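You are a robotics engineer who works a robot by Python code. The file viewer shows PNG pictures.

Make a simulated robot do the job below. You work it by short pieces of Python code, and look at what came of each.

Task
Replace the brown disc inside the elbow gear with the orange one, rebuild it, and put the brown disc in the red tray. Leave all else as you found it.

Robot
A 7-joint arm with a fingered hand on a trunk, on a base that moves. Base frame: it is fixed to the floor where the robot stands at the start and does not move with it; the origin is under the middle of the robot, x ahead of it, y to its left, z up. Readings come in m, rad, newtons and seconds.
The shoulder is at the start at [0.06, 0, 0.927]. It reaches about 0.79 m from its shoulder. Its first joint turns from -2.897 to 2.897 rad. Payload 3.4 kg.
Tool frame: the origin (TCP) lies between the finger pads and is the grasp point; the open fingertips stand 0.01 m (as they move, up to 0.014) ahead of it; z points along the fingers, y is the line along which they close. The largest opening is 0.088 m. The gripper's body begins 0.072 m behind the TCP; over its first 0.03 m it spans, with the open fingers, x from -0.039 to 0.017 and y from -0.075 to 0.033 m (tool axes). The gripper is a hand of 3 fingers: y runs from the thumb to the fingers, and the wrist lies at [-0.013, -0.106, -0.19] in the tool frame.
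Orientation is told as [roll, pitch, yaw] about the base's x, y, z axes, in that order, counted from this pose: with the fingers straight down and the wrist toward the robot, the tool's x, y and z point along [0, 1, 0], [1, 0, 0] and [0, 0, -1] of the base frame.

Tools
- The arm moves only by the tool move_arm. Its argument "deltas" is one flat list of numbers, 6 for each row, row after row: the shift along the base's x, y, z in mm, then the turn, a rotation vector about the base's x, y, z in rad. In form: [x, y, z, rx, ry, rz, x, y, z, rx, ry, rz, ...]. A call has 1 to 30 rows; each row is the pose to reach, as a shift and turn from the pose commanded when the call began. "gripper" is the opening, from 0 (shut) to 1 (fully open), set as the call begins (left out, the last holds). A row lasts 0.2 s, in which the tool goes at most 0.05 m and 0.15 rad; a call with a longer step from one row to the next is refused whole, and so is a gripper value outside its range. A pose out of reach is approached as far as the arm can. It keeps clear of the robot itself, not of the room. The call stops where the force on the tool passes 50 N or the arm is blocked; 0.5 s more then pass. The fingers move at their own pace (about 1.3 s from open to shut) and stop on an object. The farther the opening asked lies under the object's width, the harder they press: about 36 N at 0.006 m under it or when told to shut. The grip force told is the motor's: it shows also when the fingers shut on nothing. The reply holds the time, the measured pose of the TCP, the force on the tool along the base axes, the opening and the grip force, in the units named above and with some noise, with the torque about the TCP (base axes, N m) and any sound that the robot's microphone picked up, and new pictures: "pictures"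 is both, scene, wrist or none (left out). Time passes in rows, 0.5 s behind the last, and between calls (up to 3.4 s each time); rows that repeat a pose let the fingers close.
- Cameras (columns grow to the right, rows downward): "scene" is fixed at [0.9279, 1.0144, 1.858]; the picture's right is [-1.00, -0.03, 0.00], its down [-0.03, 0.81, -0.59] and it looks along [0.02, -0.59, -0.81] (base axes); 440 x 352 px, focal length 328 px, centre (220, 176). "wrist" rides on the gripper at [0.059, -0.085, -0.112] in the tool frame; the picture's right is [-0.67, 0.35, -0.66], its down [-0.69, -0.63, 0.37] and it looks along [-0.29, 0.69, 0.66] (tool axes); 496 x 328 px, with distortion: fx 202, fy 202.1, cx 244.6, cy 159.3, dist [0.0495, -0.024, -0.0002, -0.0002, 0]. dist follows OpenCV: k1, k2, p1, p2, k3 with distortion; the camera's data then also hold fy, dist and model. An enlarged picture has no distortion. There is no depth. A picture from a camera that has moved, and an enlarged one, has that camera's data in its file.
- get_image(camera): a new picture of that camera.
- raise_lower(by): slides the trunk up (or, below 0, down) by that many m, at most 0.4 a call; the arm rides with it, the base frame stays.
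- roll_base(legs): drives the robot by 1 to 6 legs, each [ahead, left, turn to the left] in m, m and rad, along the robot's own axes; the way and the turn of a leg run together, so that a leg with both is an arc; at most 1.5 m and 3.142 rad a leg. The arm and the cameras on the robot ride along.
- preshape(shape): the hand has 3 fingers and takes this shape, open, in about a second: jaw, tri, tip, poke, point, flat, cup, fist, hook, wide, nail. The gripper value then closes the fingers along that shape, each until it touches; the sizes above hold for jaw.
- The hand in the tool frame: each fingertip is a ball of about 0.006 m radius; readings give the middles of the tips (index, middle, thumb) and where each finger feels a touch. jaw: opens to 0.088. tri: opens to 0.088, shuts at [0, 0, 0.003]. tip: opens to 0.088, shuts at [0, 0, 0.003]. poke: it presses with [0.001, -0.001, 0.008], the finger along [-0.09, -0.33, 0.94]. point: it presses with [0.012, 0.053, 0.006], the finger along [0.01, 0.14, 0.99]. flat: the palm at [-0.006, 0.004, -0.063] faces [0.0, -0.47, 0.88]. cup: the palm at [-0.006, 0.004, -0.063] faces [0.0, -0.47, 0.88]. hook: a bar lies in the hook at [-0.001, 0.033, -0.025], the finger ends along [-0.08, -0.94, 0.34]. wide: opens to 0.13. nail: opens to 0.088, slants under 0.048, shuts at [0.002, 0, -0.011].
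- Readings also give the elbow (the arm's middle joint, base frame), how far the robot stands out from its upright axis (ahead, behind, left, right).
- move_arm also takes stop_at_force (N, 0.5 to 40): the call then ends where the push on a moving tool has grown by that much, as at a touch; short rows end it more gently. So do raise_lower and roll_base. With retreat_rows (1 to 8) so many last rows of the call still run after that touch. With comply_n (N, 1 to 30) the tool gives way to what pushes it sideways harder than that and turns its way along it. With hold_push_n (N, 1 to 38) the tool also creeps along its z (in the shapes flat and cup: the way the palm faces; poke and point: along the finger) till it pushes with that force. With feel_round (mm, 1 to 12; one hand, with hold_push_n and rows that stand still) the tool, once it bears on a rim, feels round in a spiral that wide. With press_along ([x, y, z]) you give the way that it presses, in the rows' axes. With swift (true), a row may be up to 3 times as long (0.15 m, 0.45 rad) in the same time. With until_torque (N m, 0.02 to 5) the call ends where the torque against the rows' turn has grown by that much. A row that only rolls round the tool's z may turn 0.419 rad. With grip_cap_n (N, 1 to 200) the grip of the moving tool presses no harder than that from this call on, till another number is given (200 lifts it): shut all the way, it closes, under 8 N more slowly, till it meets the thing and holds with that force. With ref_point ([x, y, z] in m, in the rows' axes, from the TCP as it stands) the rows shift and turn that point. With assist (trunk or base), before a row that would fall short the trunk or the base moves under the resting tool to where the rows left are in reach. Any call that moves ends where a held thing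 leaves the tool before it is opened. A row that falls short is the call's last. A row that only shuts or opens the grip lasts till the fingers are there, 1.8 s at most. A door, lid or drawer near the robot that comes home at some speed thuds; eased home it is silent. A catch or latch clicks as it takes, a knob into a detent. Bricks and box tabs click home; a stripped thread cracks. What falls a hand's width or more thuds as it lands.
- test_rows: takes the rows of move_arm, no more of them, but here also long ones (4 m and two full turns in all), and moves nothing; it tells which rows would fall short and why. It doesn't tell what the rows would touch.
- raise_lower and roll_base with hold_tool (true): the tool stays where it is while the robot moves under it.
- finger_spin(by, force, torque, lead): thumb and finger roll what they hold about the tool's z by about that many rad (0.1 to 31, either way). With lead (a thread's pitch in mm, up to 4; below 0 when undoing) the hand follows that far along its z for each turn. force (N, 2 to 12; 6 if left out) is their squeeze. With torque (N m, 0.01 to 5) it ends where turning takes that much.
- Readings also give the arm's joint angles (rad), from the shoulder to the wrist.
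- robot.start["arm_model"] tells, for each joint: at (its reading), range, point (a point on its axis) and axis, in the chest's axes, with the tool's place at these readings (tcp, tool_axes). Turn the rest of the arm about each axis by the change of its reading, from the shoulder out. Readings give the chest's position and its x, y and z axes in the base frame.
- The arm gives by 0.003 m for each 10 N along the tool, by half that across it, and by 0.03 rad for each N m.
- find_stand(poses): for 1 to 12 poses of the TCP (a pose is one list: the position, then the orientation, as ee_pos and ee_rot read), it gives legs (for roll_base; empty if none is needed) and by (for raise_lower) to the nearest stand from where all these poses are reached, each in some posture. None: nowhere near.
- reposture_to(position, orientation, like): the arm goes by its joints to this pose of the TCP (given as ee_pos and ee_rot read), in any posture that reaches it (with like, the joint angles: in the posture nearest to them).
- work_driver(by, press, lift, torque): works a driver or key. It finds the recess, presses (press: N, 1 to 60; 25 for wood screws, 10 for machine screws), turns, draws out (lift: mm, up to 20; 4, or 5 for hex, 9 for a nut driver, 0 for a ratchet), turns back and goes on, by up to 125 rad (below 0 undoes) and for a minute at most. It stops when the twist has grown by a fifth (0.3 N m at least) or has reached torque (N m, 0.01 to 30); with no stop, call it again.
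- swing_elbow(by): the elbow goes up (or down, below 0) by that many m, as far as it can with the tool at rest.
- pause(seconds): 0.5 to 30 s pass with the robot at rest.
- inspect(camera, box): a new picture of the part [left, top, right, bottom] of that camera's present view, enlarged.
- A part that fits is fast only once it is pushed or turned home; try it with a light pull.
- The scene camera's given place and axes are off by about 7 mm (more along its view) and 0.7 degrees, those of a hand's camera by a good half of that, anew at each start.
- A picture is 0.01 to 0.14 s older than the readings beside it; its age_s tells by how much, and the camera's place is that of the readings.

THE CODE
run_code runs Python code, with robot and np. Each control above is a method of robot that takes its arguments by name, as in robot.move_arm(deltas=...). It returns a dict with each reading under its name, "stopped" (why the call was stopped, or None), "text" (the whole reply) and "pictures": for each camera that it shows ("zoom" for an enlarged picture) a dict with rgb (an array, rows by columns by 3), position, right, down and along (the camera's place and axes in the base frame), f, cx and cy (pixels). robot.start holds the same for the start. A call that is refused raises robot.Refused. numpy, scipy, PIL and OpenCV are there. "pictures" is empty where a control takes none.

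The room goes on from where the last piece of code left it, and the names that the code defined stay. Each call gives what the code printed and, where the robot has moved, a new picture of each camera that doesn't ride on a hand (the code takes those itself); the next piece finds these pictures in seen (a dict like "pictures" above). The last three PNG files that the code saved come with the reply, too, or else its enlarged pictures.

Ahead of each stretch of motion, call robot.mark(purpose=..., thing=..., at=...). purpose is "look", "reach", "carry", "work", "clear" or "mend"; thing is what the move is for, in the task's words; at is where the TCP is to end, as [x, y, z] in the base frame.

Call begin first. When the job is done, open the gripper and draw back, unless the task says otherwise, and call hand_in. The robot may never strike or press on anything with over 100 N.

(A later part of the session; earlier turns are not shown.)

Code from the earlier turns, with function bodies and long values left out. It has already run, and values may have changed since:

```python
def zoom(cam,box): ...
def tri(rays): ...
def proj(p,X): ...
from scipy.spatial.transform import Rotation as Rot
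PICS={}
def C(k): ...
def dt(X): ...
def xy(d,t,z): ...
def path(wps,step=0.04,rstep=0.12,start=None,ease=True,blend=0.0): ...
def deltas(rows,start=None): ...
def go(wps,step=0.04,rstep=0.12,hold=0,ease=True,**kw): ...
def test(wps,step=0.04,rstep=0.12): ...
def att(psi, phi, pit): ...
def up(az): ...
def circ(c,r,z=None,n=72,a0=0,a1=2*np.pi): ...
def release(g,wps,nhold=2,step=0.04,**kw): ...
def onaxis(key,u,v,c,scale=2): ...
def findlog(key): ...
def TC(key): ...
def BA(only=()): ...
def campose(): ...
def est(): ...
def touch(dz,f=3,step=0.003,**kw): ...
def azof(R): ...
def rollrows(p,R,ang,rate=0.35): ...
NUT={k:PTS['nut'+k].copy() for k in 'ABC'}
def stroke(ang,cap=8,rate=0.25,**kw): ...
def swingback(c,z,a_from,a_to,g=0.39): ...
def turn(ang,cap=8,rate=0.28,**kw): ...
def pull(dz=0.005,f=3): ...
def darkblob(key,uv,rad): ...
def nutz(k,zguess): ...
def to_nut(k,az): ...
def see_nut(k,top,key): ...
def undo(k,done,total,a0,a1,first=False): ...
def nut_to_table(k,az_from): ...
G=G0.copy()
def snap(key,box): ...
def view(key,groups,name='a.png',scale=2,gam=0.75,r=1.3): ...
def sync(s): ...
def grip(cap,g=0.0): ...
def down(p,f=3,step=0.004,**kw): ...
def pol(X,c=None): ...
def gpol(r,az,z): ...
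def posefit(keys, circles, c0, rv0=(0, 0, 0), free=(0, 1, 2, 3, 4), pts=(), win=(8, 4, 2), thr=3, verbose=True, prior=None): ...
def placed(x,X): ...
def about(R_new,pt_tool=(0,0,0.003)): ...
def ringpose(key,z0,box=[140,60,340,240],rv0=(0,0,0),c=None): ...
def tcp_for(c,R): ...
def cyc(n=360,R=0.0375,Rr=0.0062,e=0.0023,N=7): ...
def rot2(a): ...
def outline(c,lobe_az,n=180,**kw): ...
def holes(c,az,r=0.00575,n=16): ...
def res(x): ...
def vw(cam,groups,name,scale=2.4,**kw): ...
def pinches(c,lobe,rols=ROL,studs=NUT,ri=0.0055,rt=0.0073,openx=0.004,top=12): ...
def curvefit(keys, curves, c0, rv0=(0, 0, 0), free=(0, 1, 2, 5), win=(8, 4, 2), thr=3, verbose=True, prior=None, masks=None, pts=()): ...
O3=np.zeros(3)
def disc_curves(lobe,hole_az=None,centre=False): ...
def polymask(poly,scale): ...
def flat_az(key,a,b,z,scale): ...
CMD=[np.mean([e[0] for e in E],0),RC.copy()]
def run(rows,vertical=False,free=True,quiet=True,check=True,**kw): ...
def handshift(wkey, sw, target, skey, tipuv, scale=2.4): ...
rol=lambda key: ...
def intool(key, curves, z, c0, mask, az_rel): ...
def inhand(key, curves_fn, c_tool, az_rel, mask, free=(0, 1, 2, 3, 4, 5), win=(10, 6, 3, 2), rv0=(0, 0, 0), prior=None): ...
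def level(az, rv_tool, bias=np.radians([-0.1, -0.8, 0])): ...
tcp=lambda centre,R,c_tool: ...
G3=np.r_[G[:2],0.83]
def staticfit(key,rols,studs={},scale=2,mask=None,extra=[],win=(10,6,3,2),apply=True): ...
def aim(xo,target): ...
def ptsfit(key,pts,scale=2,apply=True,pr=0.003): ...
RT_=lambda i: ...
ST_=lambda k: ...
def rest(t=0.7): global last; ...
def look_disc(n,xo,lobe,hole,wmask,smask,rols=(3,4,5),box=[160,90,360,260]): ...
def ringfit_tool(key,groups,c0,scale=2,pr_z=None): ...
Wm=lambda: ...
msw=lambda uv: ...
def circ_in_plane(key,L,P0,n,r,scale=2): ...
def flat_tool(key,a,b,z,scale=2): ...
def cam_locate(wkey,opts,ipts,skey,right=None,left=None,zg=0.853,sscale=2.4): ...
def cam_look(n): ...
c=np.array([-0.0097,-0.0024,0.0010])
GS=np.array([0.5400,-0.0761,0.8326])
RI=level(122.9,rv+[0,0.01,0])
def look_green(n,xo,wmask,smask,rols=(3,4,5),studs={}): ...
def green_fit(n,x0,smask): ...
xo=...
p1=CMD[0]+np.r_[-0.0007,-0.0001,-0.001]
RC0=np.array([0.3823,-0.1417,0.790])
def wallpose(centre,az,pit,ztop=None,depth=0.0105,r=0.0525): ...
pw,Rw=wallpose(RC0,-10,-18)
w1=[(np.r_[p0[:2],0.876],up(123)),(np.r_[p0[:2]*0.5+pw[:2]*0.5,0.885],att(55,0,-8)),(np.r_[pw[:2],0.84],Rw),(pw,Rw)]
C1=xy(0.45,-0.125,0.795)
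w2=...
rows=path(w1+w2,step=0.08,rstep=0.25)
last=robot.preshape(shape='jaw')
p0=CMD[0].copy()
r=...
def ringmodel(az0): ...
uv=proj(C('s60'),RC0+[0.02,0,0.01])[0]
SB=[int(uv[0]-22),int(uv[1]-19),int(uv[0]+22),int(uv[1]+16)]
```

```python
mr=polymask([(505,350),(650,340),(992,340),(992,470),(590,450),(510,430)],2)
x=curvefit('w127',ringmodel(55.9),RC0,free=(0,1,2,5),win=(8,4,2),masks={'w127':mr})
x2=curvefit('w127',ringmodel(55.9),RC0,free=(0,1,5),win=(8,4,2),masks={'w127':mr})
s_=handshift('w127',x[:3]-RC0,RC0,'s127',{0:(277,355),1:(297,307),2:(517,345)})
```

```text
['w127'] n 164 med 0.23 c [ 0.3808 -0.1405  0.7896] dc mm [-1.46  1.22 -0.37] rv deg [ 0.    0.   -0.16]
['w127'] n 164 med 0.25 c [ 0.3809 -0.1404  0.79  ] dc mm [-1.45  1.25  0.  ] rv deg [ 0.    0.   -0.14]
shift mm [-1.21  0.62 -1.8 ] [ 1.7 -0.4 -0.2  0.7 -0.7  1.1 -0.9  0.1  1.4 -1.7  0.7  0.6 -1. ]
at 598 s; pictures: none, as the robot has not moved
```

```python
sync(np.array([-0.0013,0.0009,-0.001]))
r=run(path([(pw+[0,0,0.014],Rw)],0.01,ease=False),free=False)
r=down(pw,f=4,step=0.005,free=False)
r=grip(18)
def ring_see(n,x0,az0,wmask=None,smask=None,box=[60,90,360,320],sbox=None,show=True):
    w,s='w%d'%n,'s%d'%n
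    snap(w,box); uv=proj(C('s60'),x0[:3]+[0.008,0,0.005])[0]
    PICS[s]=zoom('scene',sbox or [int(uv[0]-22),int(uv[1]-19),int(uv[0]+22),int(uv[1]+16)])
    M=ringmodel(az0)
    xw=curvefit(w,M,x0[:3],x0[3:],free=(0,1,2,3,4,5),win=(12,8,4,2),masks={w:wmask} if wmask else None)
    xs=curvefit(s,M,xw[:3],xw[3:],free=(0,1,3,4,5),win=(8,4,2),masks={s:smask} if smask else None)
    if show: view(w,[placed(xw,np.vstack(M))],'a.png',2,r=1); view(s,[placed(xs,np.vstack(M))],'b.png',2.4,r=1)
    return xw,xs
mr=polymask([(520,330),(535,240),(600,190),(992,60),(992,470),(590,450),(520,400)],2)
xw,xs=ring_see(129,np.r_[RC0,0,0,0],55.9,mr)
print(r['text'])
```

```text
t 598.9 F [-0.1, 0.7, -0.5] w 0.0307 f 0.1 at [ 0.4308 -0.1584  0.7946] dev [-1.6  1.8 -1.8]  []
  t 600.0 F [-0.6, 0.3, -0.3] w 0.0307 f 0.0 at [ 0.4302 -0.158   0.7814] dev [-2.3  2.2 -1. ]  []
  t 601.7 F [-0.6, -1.0, 0.1] w 0.0102 f 17.8 at [ 0.4309 -0.1582  0.7804] dev [-1.5  2.1 -2. ]  ['mean force: [0.15, -0.08, 0.25]']
    ['fingertips: [[0.0049, 0.0102, 0.0034], [-0.0087, 0.0114, 0.0026], [-0.0007, -0.0124, 0.0026]]', 'touch: [[0.0045, 0.0066, 0.0036], [-0.0073, 0.0086, 0.0075], [0.0009, -0.0081, 0.0011]]']
['w129'] n 126 med 0.27 c [ 0.3812 -0.1421  0.7906] dc mm [-1.11 -0.42  0.62] rv deg [ 0.3  -0.33 -0.09]
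['s129'] n 235 med 0.25 c [ 0.3808 -0.1397  0.7906] dc mm [-0.37  2.41  0.  ] rv deg [-0.05 -0.16  0.2 ]
time: 601.7
ee_pos: [0.4299, -0.1585, 0.7795]
ee_rot: [-0.006, 0.312, -0.374]
force: [-0.6, -1.0, 0.1]
mean force: [0.15, -0.08, 0.25]
torque: [-0.05, -0.09, -0.01]
grip_width: 0.0102
finger_force: 17.8
shape: jaw
fingertips: [[0.0049, 0.0102, 0.0034], [-0.0087, 0.0114, 0.0026], [-0.0007, -0.0124, 0.0026]]
touch: [[0.0045, 0.0066, 0.0036], [-0.0073, 0.0086, 0.0075], [0.0009, -0.0081, 0.0011]]
joint angles: [-0.66, 0.606, -0.808, 2.213, -1.909, -0.375, 2.197]
elbow: [0.2393, -0.01, 1.2307]
joints allow a turn about the tool's z of: [0.524, -5.934]
trunk travel left (down, up): [-0.502, 0.088]
robot x, y, heading: [0.0247, -0.0588, -0.19]
stands out: [0.476, 0.261, 0.27, 0.266]
chest position: [0.0226, -0.0522, 1.0283]
chest axes: [[0.9822, -0.1877, 0.0002], [0.1877, 0.9822, -0.0006], [0.0, 0.0006, 1.0]]
stops so far: 1, the hardest at 76 N
at 602 s; pictures: scene, a.png, b.png
```

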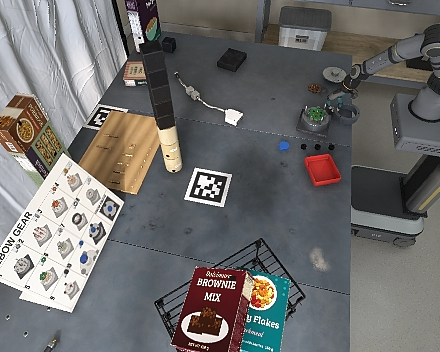

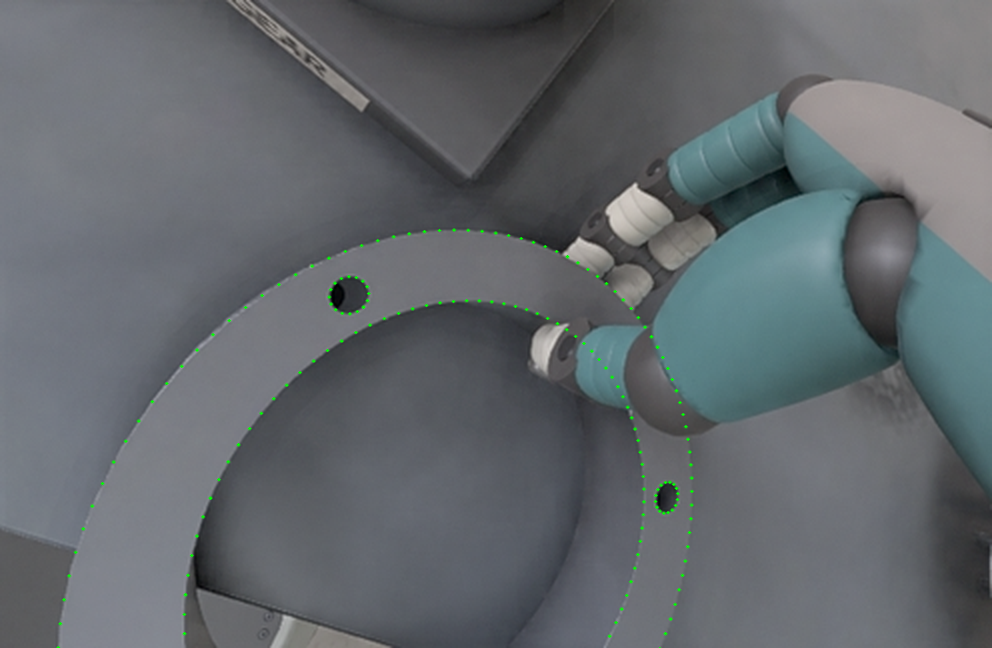

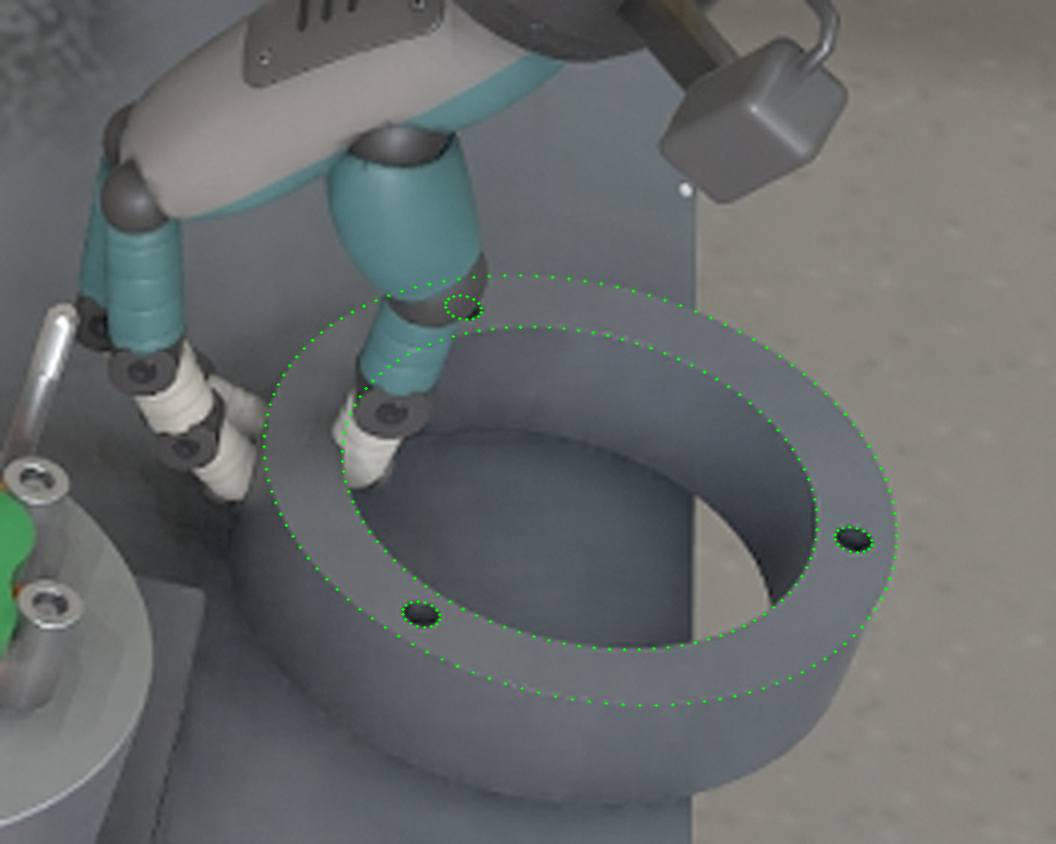

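```python
robot.mark(purpose='carry',thing='dark ring of the elbow gear',at=list(wallpose(np.r_[G[:2],0.842],47.6,-26)[0]))
PIT=-25
R1=att(-10,0,PIT); p1=about(R1)+[0,0,0.005]
r=go([(p1,R1)],step=0.002,rstep=0.04,ease=False,hold=2,free=False)
print(r['fingertips'],r.get('touch'),r['torque'])
xw,xs=ring_see(130,np.r_[xw[:3]+[0,0,0.004],0,0,0],55.9,mr)
print('tilt about tool x,y',np.degrees(up(-10).T@xw[3:]),np.degrees(up(-10).T@xs[3:]))
```

```text
t 603.0 F [-0.6, -0.2, -3.8] w 0.0094 f 18.1 at [ 0.4324 -0.1595  0.7856] dev [-0.3  0.9 -1.6]  ['mean force: [0.03, -0.19, -3.32]']
[[0.0049, 0.0102, 0.0034], [-0.0099, 0.0104, 0.0028], [-0.0007, -0.0124, 0.0026]] [[0.0051, 0.0074, 0.0047], [-0.007, 0.0084, 0.0062], [0.0011, -0.0089, -0.0001]] [-0.06, -0.17, 0.02]
['w130'] n 130 med 0.25 c [ 0.3829 -0.1418  0.8007] dc mm [1.68 0.31 6.03] rv deg [ 2.42  5.08 -1.34]
['s130'] n 219 med 0.27 c [ 0.3836 -0.139   0.8007] dc mm [0.7  2.79 0.  ] rv deg [ 2.48  5.21 -1.28]
tilt about tool x,y [5.6117 0.4043 1.3388] [5.7557 0.4174 1.2751]
at 603 s; pictures: scene, a.png, b.png
```

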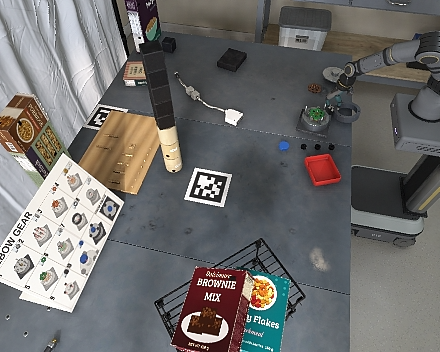

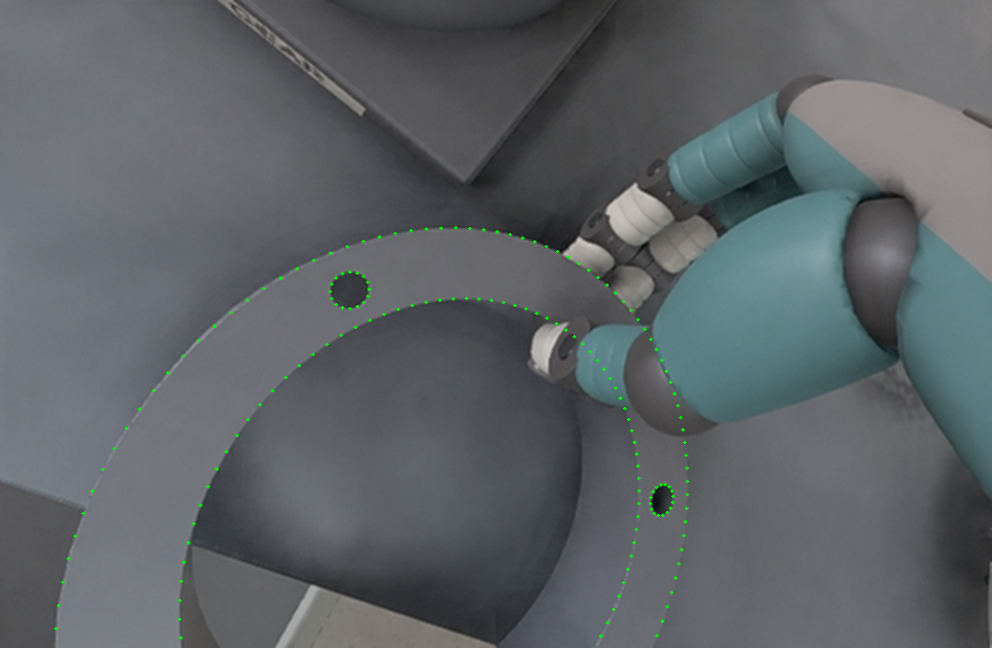

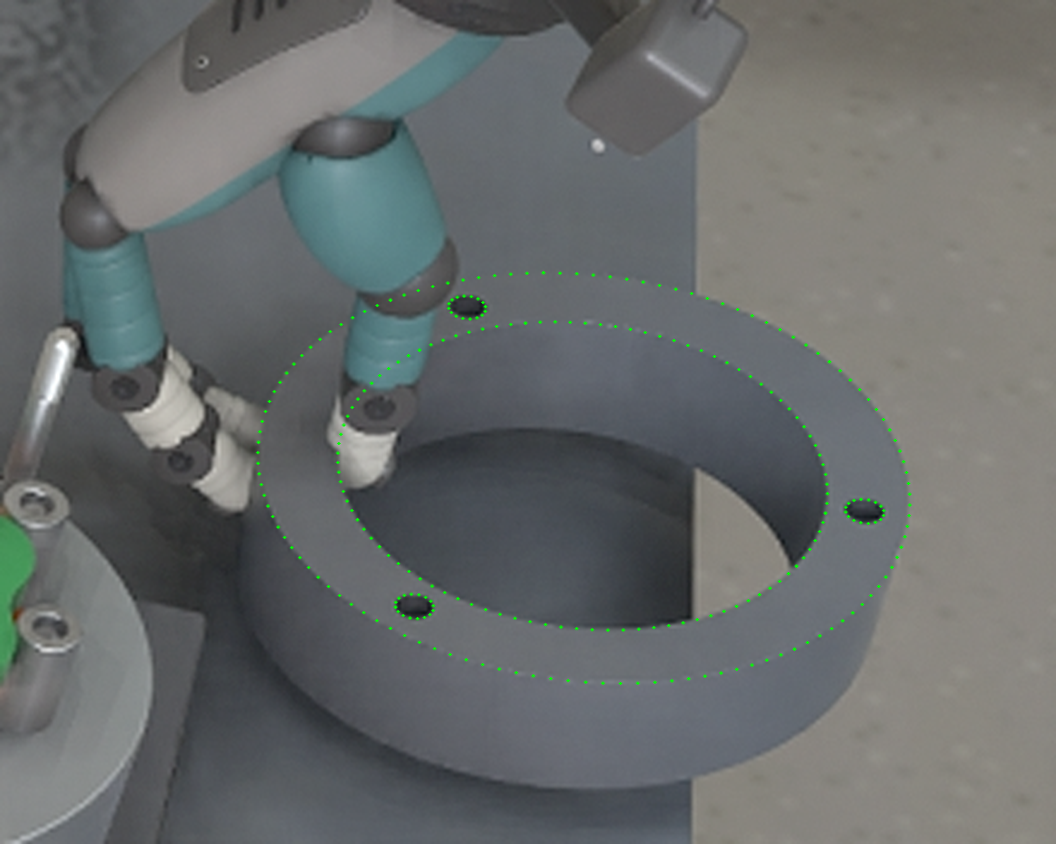

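```python
def intoolpose(x): return CMD[1].T@(x[:3]-CMD[0]), CMD[1].T@Rot.from_rotvec(x[3:]).as_matrix()
IH=intoolpose(xw); print(IH[0]*1000)
def ringpose_to(centre,turn,IH=None):
    IH=IH or globals()['IH']
    R=Rot.from_euler('z',np.radians(turn)).as_matrix()@IH[1].T; return np.array(centre)-R@IH[0],R
Cl=xy(0.428,-0.082,0.806)
r=go([ringpose_to(Cl,0)],step=0.01,rstep=0.04,hold=1)
xw,xs=ring_see(131,np.r_[Cl,0,0,0],55.9,mr)
IH2=intoolpose(xw); print(IH2[0]*1000,np.degrees(Rot.from_matrix(IH2[1]@IH[1].T).as_rotvec()))
print(r['fingertips'],r.get('touch'))
```

```text
[ -0.8983 -53.8925  10.3073]
  t 604.6 F [0.0, -0.4, -3.4] w 0.0094 f 18.5 at [ 0.452  -0.181   0.7971] dev [-2.7  1.4 -0.7]  []
['w131'] n 124 med 0.25 c [ 0.4035 -0.1645  0.806 ] dc mm [0.03 0.12 0.01] rv deg [-0.    0.21 -0.04]
['s131'] n 232 med 0.25 c [ 0.4019 -0.1634  0.806 ] dc mm [-1.63  1.08  0.  ] rv deg [-0.07  0.1  -0.16]
[ -0.8353 -53.9113  10.2774] [ 0.2244 -0.0576 -0.0021]
[[0.0049, 0.0102, 0.0034], [-0.0099, 0.0104, 0.0028], [-0.0007, -0.0124, 0.0026]] [[0.0049, 0.0085, 0.0033], [-0.0074, 0.0094, 0.0073], [0.0007, -0.0084, 0.0001]]
at 605 s; pictures: scene, a.png, b.png
```

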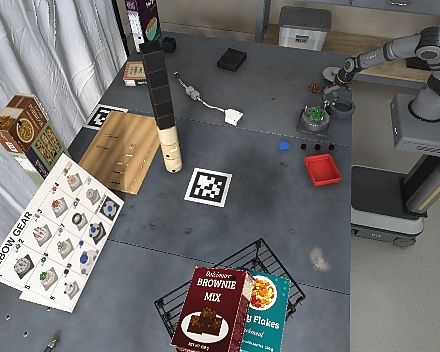

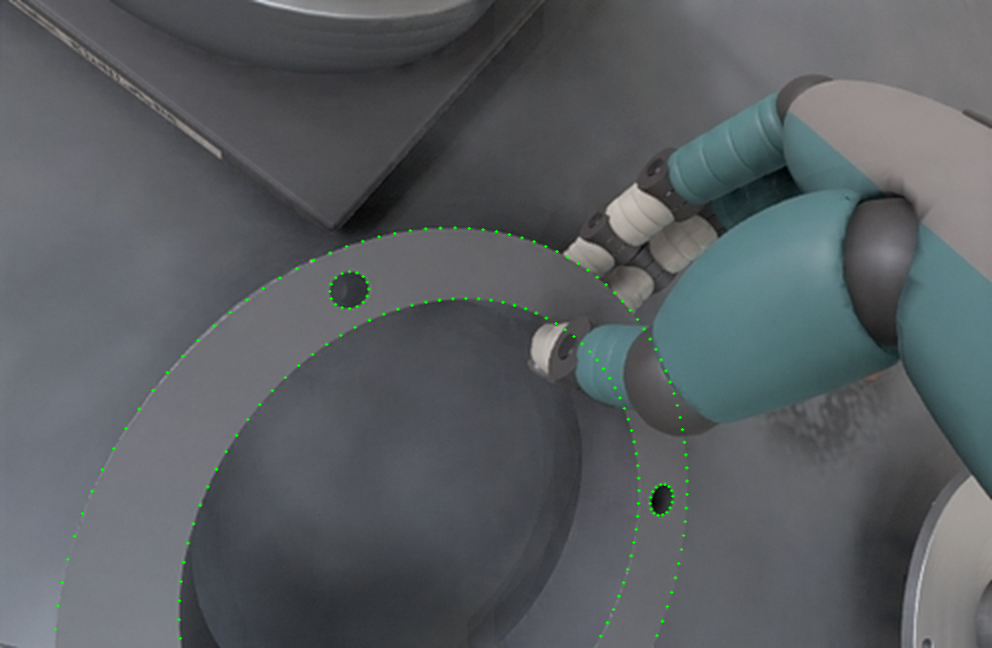

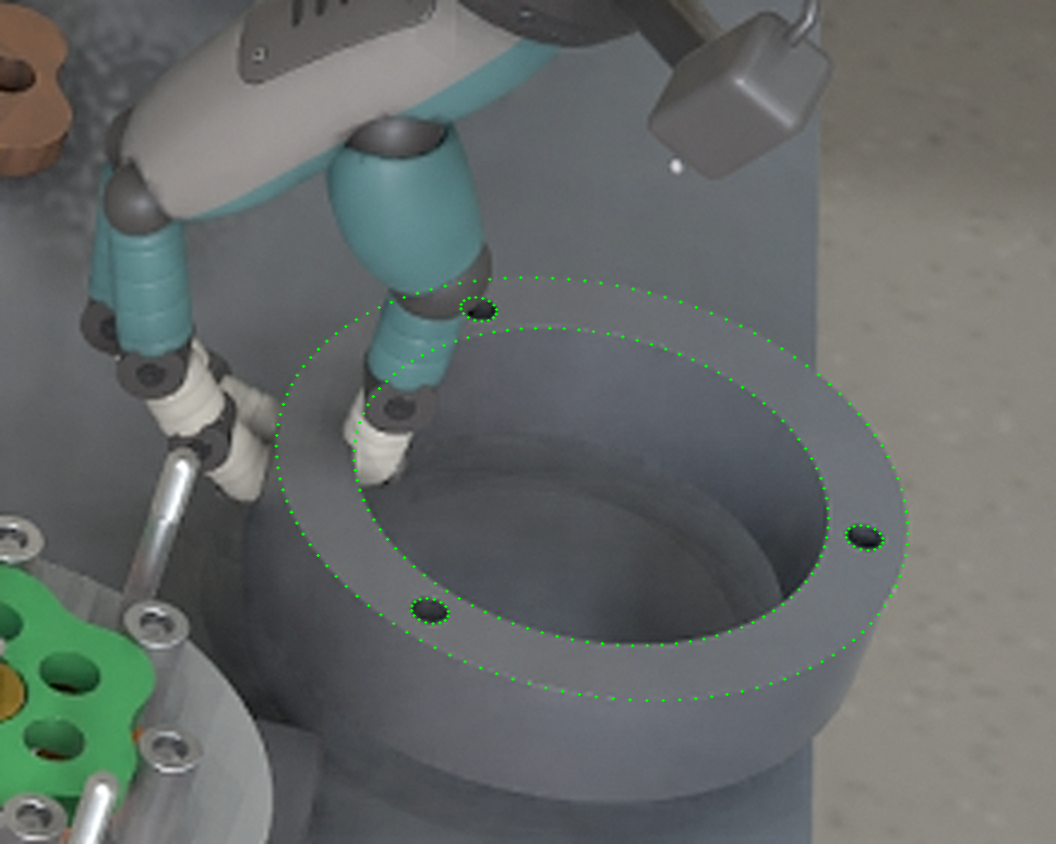

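```python
IH=IH2
def ringpath(turn,zend=0.893):
    c0=Cl; g=np.r_[G[:2],0]; f=lambda a,z:np.r_[c0[:2]*(1-a)+g[:2]*a,z]
    return [ringpose_to(f(0.03,0.84),0),ringpose_to(f(0.12,0.888),turn*0.05),ringpose_to(f(0.3,0.900),turn*0.3),ringpose_to(f(0.93,0.900),turn),ringpose_to(f(1,zend),turn)]
for turn_ in (57.8,-62.2):
    rows=path(ringpath(turn_)+[ringpose_to(np.r_[G[:2],0.839],turn_)],step=0.04,rstep=0.12)
    print(turn_,len(rows),robot.test_rows(deltas=deltas(rows))['text'])
print([l for l in last['text'].split('\n') if 'joint' in l],[j['range'] for j in robot.start['arm_model']['joints']] if 'joints' in robot.start['arm_model'] else robot.start['arm_model'].keys())
```

```text
57.8 13 every row is in reach
fingertips at the last pose, as now bent (base frame): [[0.582, -0.035, 0.822], [0.592, -0.047, 0.822], [0.569, -0.052, 0.83]]
-62.2 14 would fall short: row 8, 9, 10, 11, 12, 13, 14 (row 8: joint 7 at its end (1 is at the shoulder); short by 0.008 m and 0.122 rad; another posture of the arm reaches the last pose; with assist the robot looks for a place from which the rows are in reach)
fingertips at the last pose, as now bent (base frame): [[0.55, -0.14, 0.822], [0.536, -0.143, 0.822], [0.543, -0.12, 0.83]]
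['joint angles: [-0.634, 0.665, -0.873, 2.079, -2.053, -0.506, 2.311]', "joints allow a turn about the tool's z of: [0.524, -2.618]"] dict_keys(['at', 'range', 'point', 'axis', 'slides', 'tcp', 'tool_axes'])
at 605 s; pictures: scene
```

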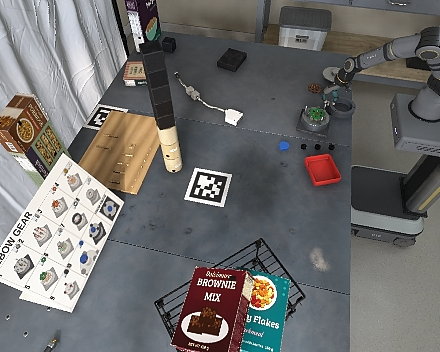

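```python
TURN=57.8
wp=ringpath(TURN,0.890); robot.mark(purpose='carry',thing='dark ring of the elbow gear',at=list(ringpose_to(np.r_[G[:2],0.849],TURN)[0]))
rows=path(wp[:-1],step=0.022,rstep=0.09); rows+=path(wp[-1:],step=0.005,start=wp[-2],ease=False); rows+=[rows[-1]]
r=run(rows); rest(0.5)
xw,xs=ring_see(132,np.r_[G[:2],0.890,0,0,0],113.7,mr,sbox=[297,88,341,123],show=False)
M=ringmodel(113.7); stat=[np.vstack([circ(RT_(i),0.0057,n=16) for i in range(7)]),[ST_(k) for k in 'ABC'],np.vstack(disc_curves(26,centre=True))+GS]
view('w132',[placed(xw,np.vstack(M))]+stat,'a.png',2,r=1); view('s132',[placed(xs,np.vstack(M))],'b.png',2.4,r=1)
```

```text
t 608.9 F [0.6, -0.4, -3.1] w 0.0093 f 18.2 at [ 0.5793 -0.0444  0.8795] dev [-1.8  0.5 -2.5]  []
['w132'] n 113 med 0.26 c [ 0.5383 -0.0791  0.8894] dc mm [-0.33 -0.38 -0.63] rv deg [0.98 0.98 0.59]
['s132'] n 157 med 0.28 c [ 0.5383 -0.0757  0.8894] dc mm [-0.08  3.41  0.  ] rv deg [1.03 0.48 0.7 ]
at 609 s; pictures: scene, a.png, b.png
```

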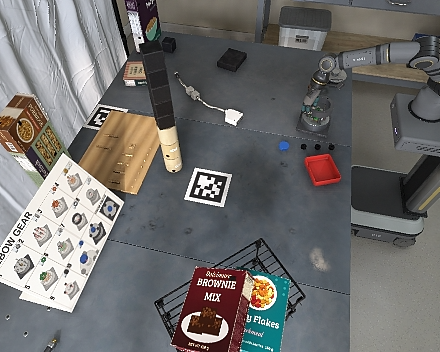

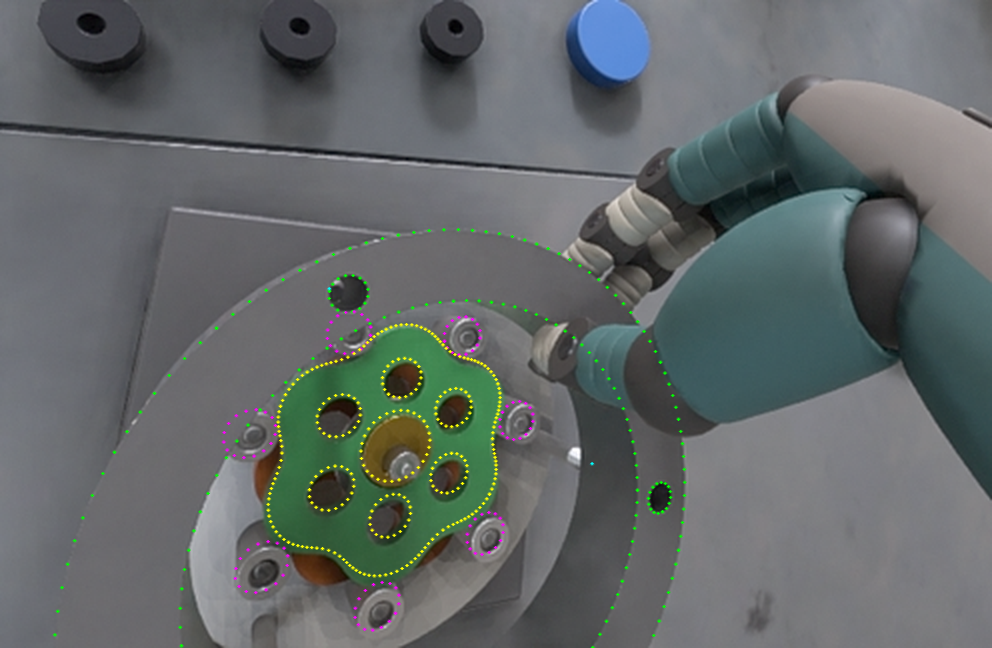

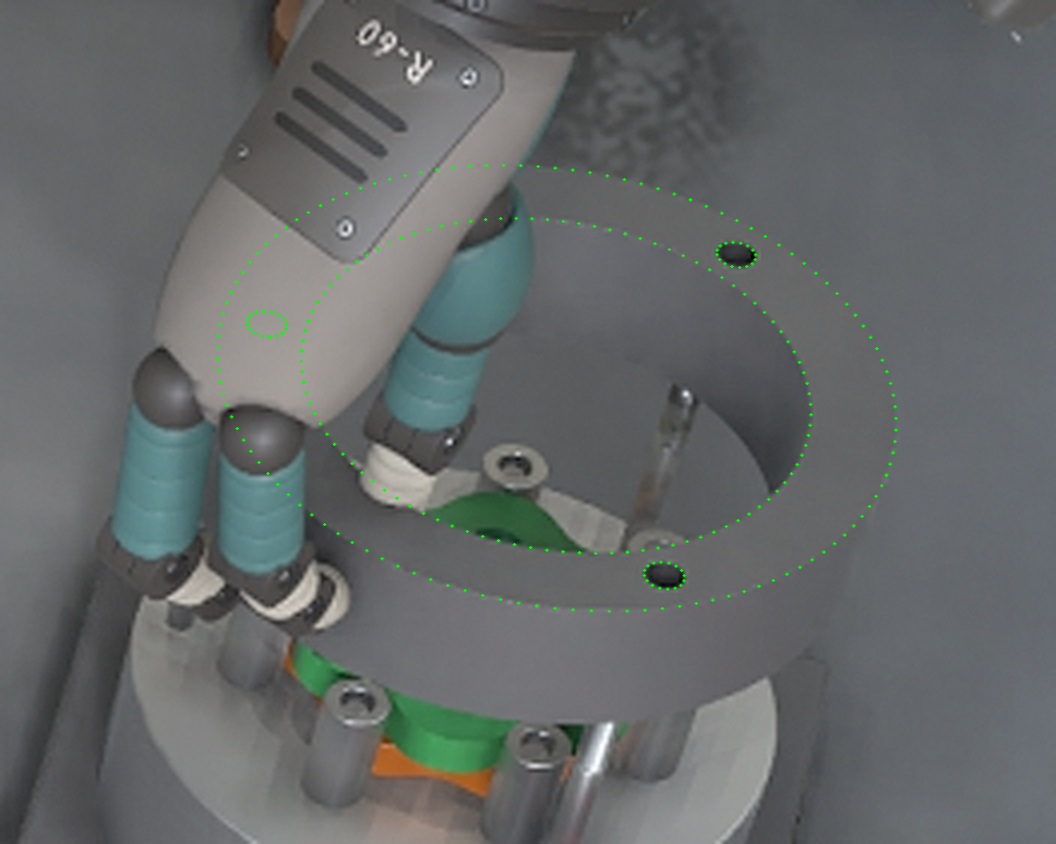

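```python
xg=curvefit('s128',disc_curves(26,centre=True),GS,free=(0,1,5)); GS2=xg[:3].copy(); GAZ2=26+np.degrees(xg[5])
msr=polymask([(300,0),(600,0),(535,230),(480,420),(435,510),(350,470),(300,520),(100,560),(150,330)],2.4)
def ring_fit(n,x0,inner_poly,smask=msr):
    w,s='w%d'%n,'s%d'%n
    inside=lambda uv: not polymask(inner_poly,2)(uv)
    cur_=[circ(RT_(i)-G3,0.0057,n=28) for i in (0,1,4,5,6)]+[c_+GS2-G3 for c_ in disc_curves(GAZ2,centre=True)]
    xa=curvefit(w,cur_,G3,free=(0,1,2,5),win=(6,3,2),masks={w:inside},prior=[0.003,0.003,0.002,1,1,0.01])
    q=PICS[w]; D=Rot.from_rotvec(-xa[3:]).as_matrix()
    q['position']=G3+D@(q['position']-xa[:3])
    for k in ('right','down','along'): q[k]=D@q[k]
    M=ringmodel(113.7)
    xw=curvefit(w,M,x0[:3]-(xa[:3]-G3),x0[3:],free=(0,1,2,3,4,5),win=(8,4,2),masks={w:mr})
    xs=curvefit(s,M,xw[:3],xw[3:],free=(0,1,3,4,5),win=(8,4,2),masks={s:smask})
    o1,o2=C(s)['position'],C(w)['position']; un=lambda v:v/np.linalg.norm(v)
    X,e=tri([(o1,un(xs[:3]-o1)),(o2,un(xw[:3]-o2))]); print('tri',X,np.round(np.array(e)*1000,2))
    x=curvefit([w,s],M,X,xw[3:],free=(0,1,2,3,4,5),masks={w:mr,s:smask},win=(3,2))
    for nm,xx in (('wrist',xw),('joint',x),('tri',np.r_[X,xs[3:]])):
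        print(nm,{k:((placed(xx,xy(0.0519*np.cos(np.radians(a)),0.0519*np.sin(np.radians(a)),-0.0278))[:2]-NUT[k][:2])*1000).round(1).tolist() for k,a in (('A',113.7),('C',233.7),('B',353.7))})
    view(w,[placed(x,np.vstack(M))]+stat,'a.png',2,r=1); view(s,[placed(x,np.vstack(M)),[ST_(k) for k in 'ABC']],'b.png',2.4,r=1)
    return x
xr=ring_fit(132,xw,[(190,560),(230,450),(300,365),(400,312),(490,303),(530,340),(530,380),(575,420),(578,500),(540,590),(480,648),(210,648)])
```

```text
['s128'] n 244 med 0.57 c [ 0.5388 -0.0756  0.8326] dc mm [-1.17  0.52  0.  ] rv deg [ 0.    0.   -1.71]
['w132'] n 396 med 0.38 c [ 0.5391 -0.0798  0.833 ] dc mm [ 0.46 -1.08  3.01] rv deg [ 0.    0.   -0.17]
['w132'] n 113 med 0.26 c [ 0.5379 -0.078   0.8864] dc mm [0.03 0.02 0.04] rv deg [1.04 1.02 0.81]
['s132'] n 143 med 0.24 c [ 0.537  -0.079   0.8864] dc mm [-0.95 -1.01  0.  ] rv deg [0.86 0.43 0.69]
tri [ 0.5376 -0.0773  0.8879] [0.01 0.01]
['w132', 's132'] n 236 med 0.4 c [ 0.5374 -0.0779  0.8872] dc mm [-0.1  -0.59 -0.7 ] rv deg [1.21 1.04 0.67]
wrist {'A': [-2.0, 0.9], 'C': [-0.6, 0.8], 'B': [-1.1, 2.0]}
joint {'A': [-2.4, 1.1], 'C': [-1.2, 1.0], 'B': [-1.7, 2.1]}
tri {'A': [-2.0, 1.6], 'C': [-0.8, 1.5], 'B': [-1.2, 2.5]}
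at 609 s; pictures: a.png, b.png
```

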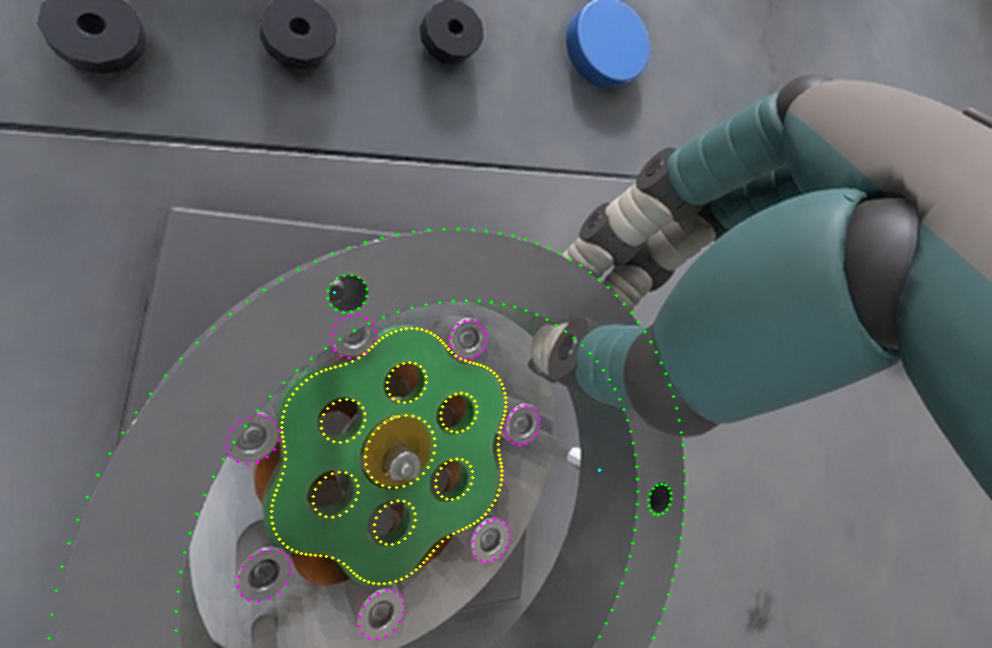

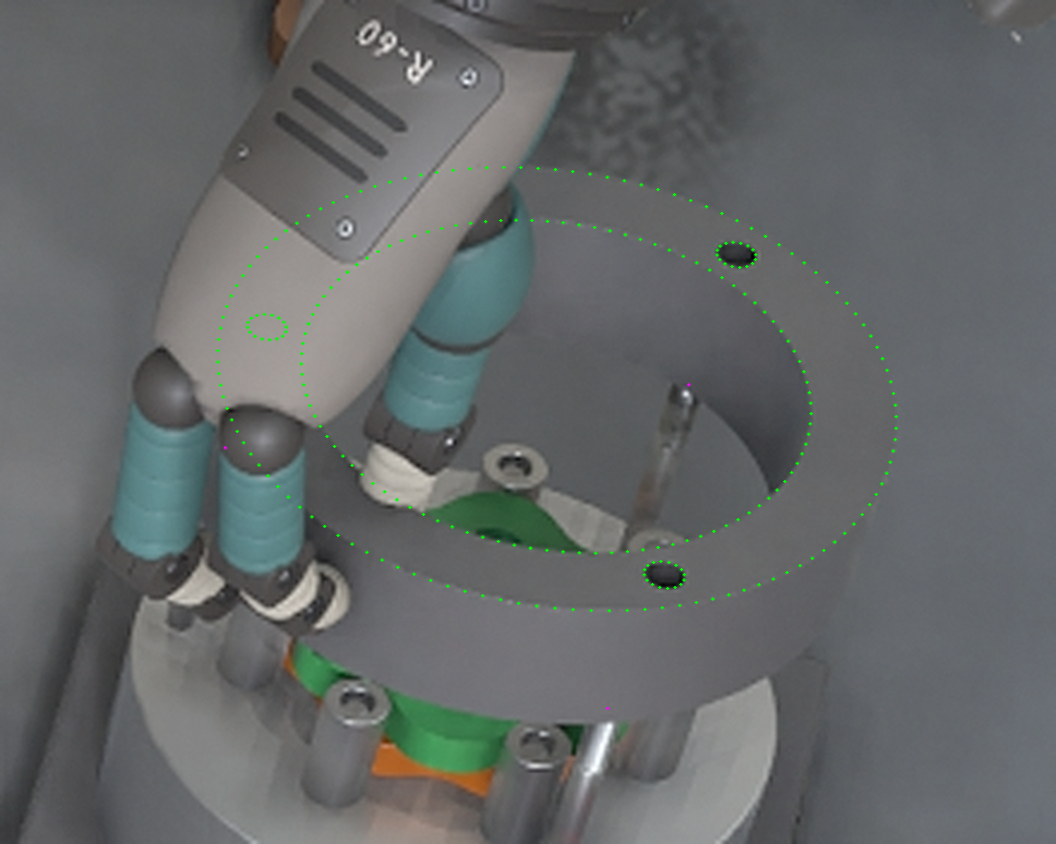

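```python
SC=np.mean([NUT[k][:2] for k in 'ABC'],0); print(SC)
xe=np.r_[0.5376,-0.0778,0.8872,np.radians([1.0,0.7,0.7])]
sync(CMD[0]-(xe[:3]-CMD[1]@IH[0]))
p1,R1=aim(xe,np.r_[SC+[-0.0002,0.0001],0.8858])
r=run([(p1,R1),(p1,R1)],free=False)
xw,xs=ring_see(133,np.r_[SC,0.8858,0,0,0],113.7,mr,sbox=[297,88,341,123],show=False)
IN=[(190,560),(230,450),(300,365),(400,312),(490,303),(530,340),(530,380),(575,420),(578,500),(540,590),(480,648),(210,648)]
xr=ring_fit(133,xw,IN)
```

```text
[ 0.5387 -0.0787]
  t 610.1 F [0.6, 0.1, -3.5] w 0.0093 f 17.6 at [ 0.5818 -0.046   0.8779] dev [ 0.3 -0.6  0.1]  []
['w133'] n 110 med 0.29 c [ 0.5387 -0.0791  0.8858] dc mm [-0.02 -0.4   0.  ] rv deg [0.1  0.03 0.03]
['s133'] n 152 med 0.27 c [ 0.5384 -0.0797  0.8858] dc mm [-0.25 -0.65  0.  ] rv deg [-0.14  0.12  0.22]
['w133'] n 393 med 0.39 c [ 0.5387 -0.0785  0.8304] dc mm [-0.02  0.18  0.44] rv deg [ 0.    0.   -0.33]
['w133'] n 111 med 0.3 c [ 0.5387 -0.0793  0.8854] dc mm [ 0.01 -0.01  0.02] rv deg [-0.04  0.12  0.35]
['s133'] n 136 med 0.25 c [ 0.5382 -0.0802  0.8854] dc mm [-0.48 -0.96  0.  ] rv deg [-0.2   0.08  0.23]
tri [ 0.5385 -0.0789  0.8864] [0.15 0.15]
['w133', 's133'] n 247 med 0.3 c [ 0.5386 -0.0793  0.886 ] dc mm [ 0.04 -0.38 -0.37] rv deg [0.09 0.53 0.34]
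wrist {'A': [-0.4, -0.8], 'C': [0.3, -0.8], 'B': [-0.0, -0.2]}
joint {'A': [-0.7, -0.8], 'C': [-0.0, -0.7], 'B': [-0.4, -0.2]}
tri {'A': [-0.4, -0.5], 'C': [0.1, -0.4], 'B': [-0.2, -0.1]}
at 610 s; pictures: scene, a.png, b.png
```

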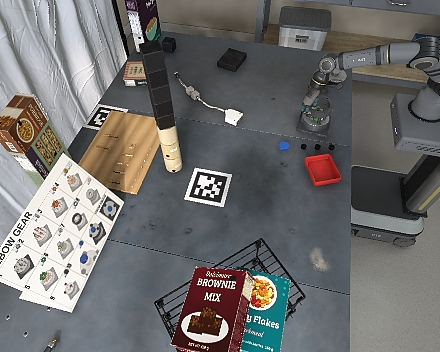

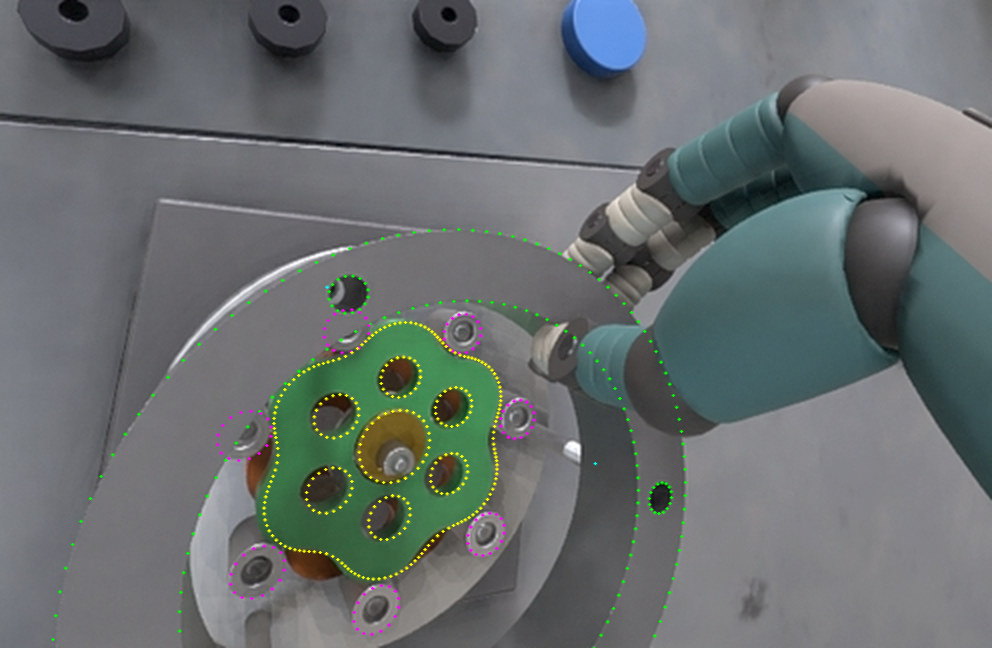

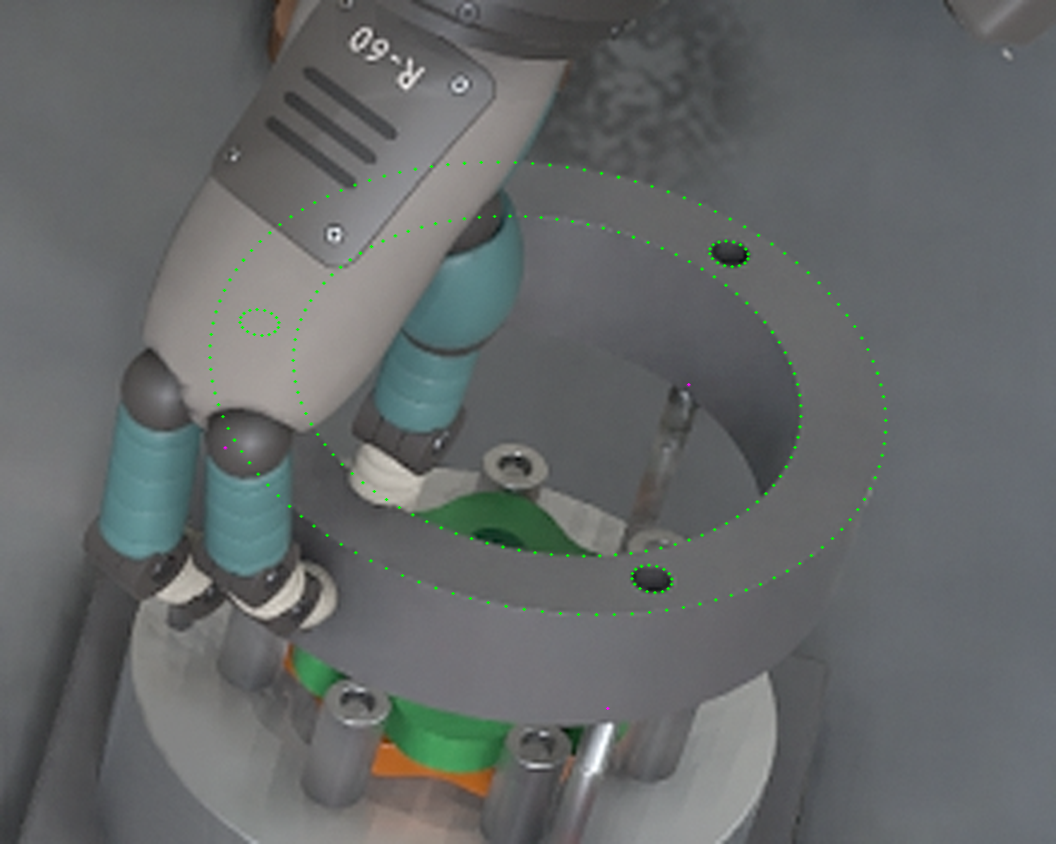

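```python
xe=np.r_[0.5385,-0.0791,0.8861,np.radians([0,0.1,0.3])]
sync(CMD[0]-(xe[:3]-CMD[1]@IH[0]))
p1,R1=aim(xe,np.r_[SC,0.8848])
rows=[(p1,R1)]+path([(p1+[0,0,-0.006],R1)],0.002,start=(p1,R1),ease=False)+path([(p1+[0,0,-0.044],R1)],0.0035,start=(p1+[0,0,-0.006],R1),ease=False)
r=run(rows,vertical=True,stop_at_force=4,free=False); print(r['fingertips'],r.get('touch'),r['torque'])
xw,xs=ring_see(134,np.r_[CMD[0]+CMD[1]@IH[0],0,0,0],113.7,mr,sbox=[297,92,341,127])
```

```text
t 614.0 F [-1.0, 0.2, -2.9] w 0.01 f 17.4 at [ 0.5818 -0.046   0.8375] dev [ 0.  -0.3  4.6] STOP stopped in row 16: the force on the tool changed by as much as was ask []
[[0.0049, 0.0102, 0.0034], [-0.0085, 0.0108, 0.0036], [-0.0007, -0.0124, 0.0026]] [[0.0057, 0.0065, 0.004], [-0.0066, 0.0087, 0.0075], [0.0008, -0.0098, 0.0007]] [0.15, -0.11, -0.01]
['w134'] n 109 med 0.24 c [ 0.5388 -0.0792  0.8455] dc mm [ 0.09 -0.46  0.09] rv deg [-0.91 -0.23 -0.98]
['s134'] n 149 med 0.29 c [ 0.538  -0.0782  0.8455] dc mm [-0.71  0.99  0.  ] rv deg [-1.05 -1.06  0.19]
at 614 s; pictures: scene, a.png, b.png
```

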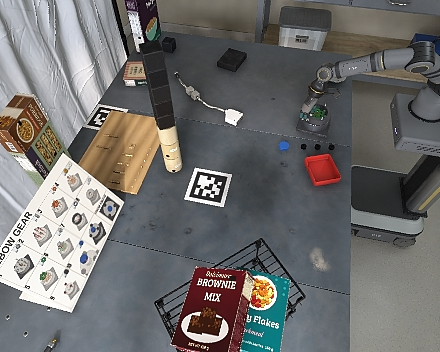

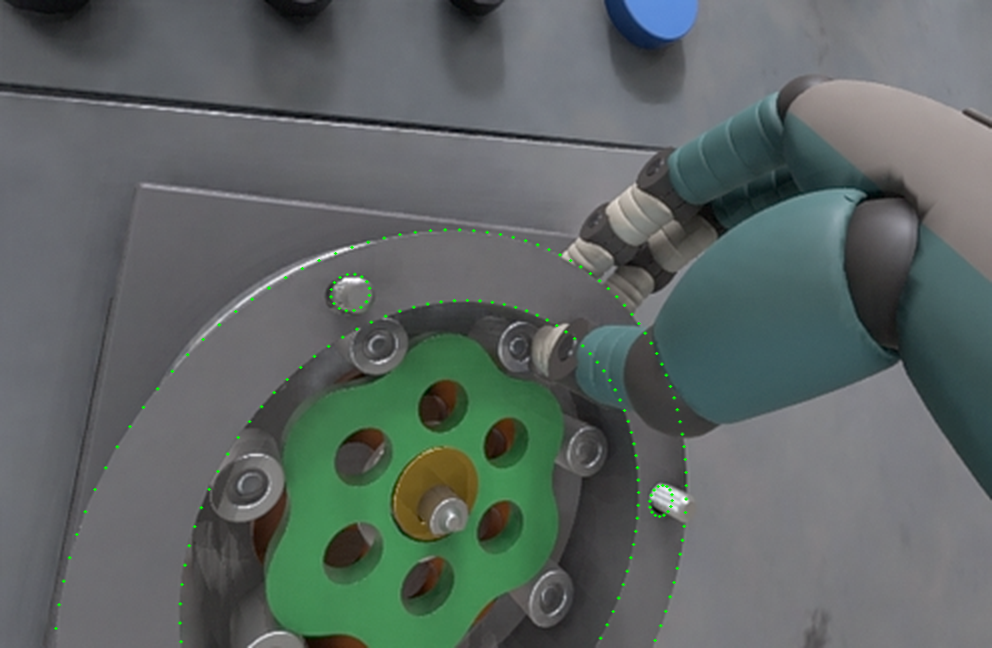

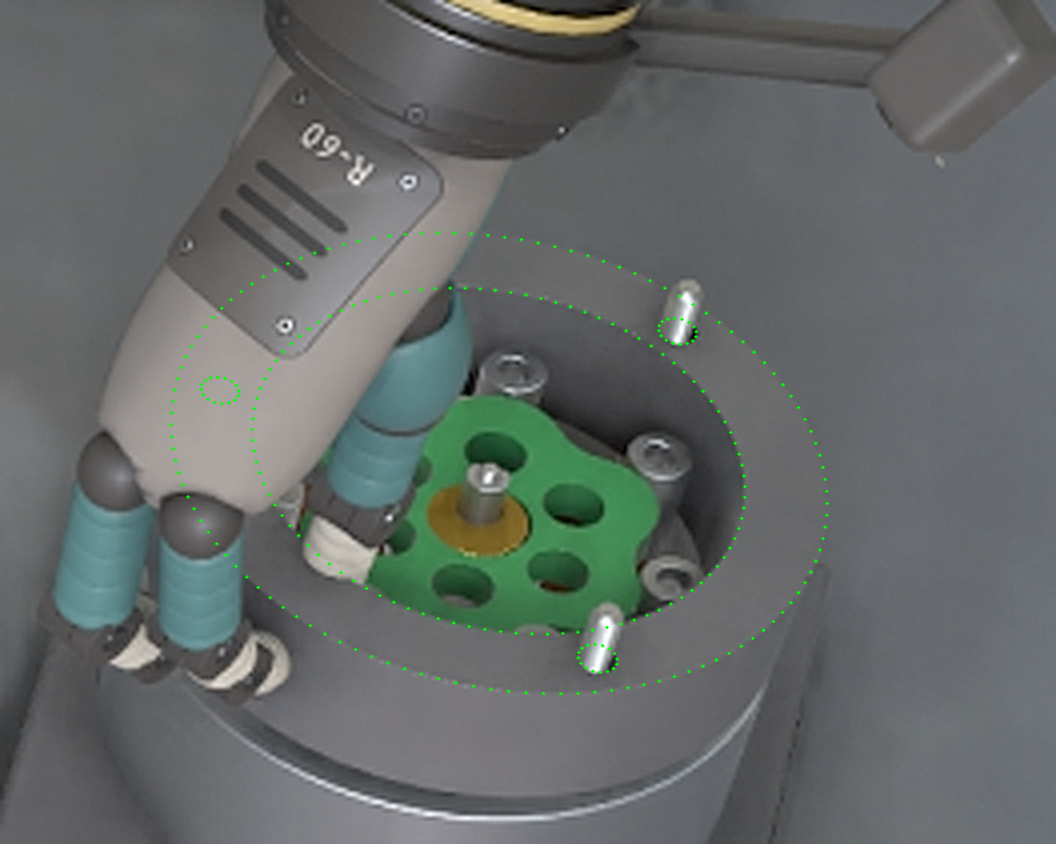

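```python
robot.mark(purpose='clear',thing='dark ring of the elbow gear',at=list(CMD[0]+[0,0,0.045]))
p0=CMD[0].copy()
r=run([(p0,CMD[1])]*3,grip_cap_n=1,free=False); print(r['fingertips'],r.get('touch'))
r=release(0.23,[(p0+[0,0,0.025],CMD[1]),(p0+[-0.003,-0.004,0.048],att(46,0,-15))],nhold=2,step=0.02,grip_cap_n=16)
PICS['s135']=zoom('scene',[297,92,341,127])
xs=curvefit('s135',ringmodel(113.7),np.r_[SC,0.8398],free=(0,1,3,4,5),win=(6,3,2),masks={'s135':polymask([(270,0),(650,0),(520,160),(430,330),(300,420),(80,520),(60,330)],2.4)})
view('s135',[placed(np.r_[SC,0.8398,0,0,0],np.vstack(ringmodel(113.7)))],'a.png',2.4,r=1)
snap('w135',[60,90,360,320]); view('w135',[],'b.png',2)
```

```text
t 615.1 F [1.2, 0.0, -2.2] w 0.0108 f 1.7 at [ 0.5812 -0.0458  0.838 ] dev [-0.6 -0.1  0.5]  ['mean force: [0.52, 0.71, -2.9]']
[[0.0041, 0.0124, 0.004], [-0.0092, 0.0117, 0.0039], [0.0008, -0.0124, 0.0028]] [[0.0051, 0.0079, 0.0064], [-0.0076, 0.0082, 0.0047], [0.0008, -0.0097, -0.0002]]
  t 617.8 F [0.3, -0.2, -0.4] w 0.0207 f 0.1 at [ 0.5783 -0.0482  0.8848] dev [-0.5  1.5 -0.7]  []
['s135'] n 162 med 0.29 c [ 0.5382 -0.0782  0.8398] dc mm [-0.5   0.53  0.  ] rv deg [ 0.07 -0.3   1.55]
at 618 s; pictures: scene, a.png, b.png
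```

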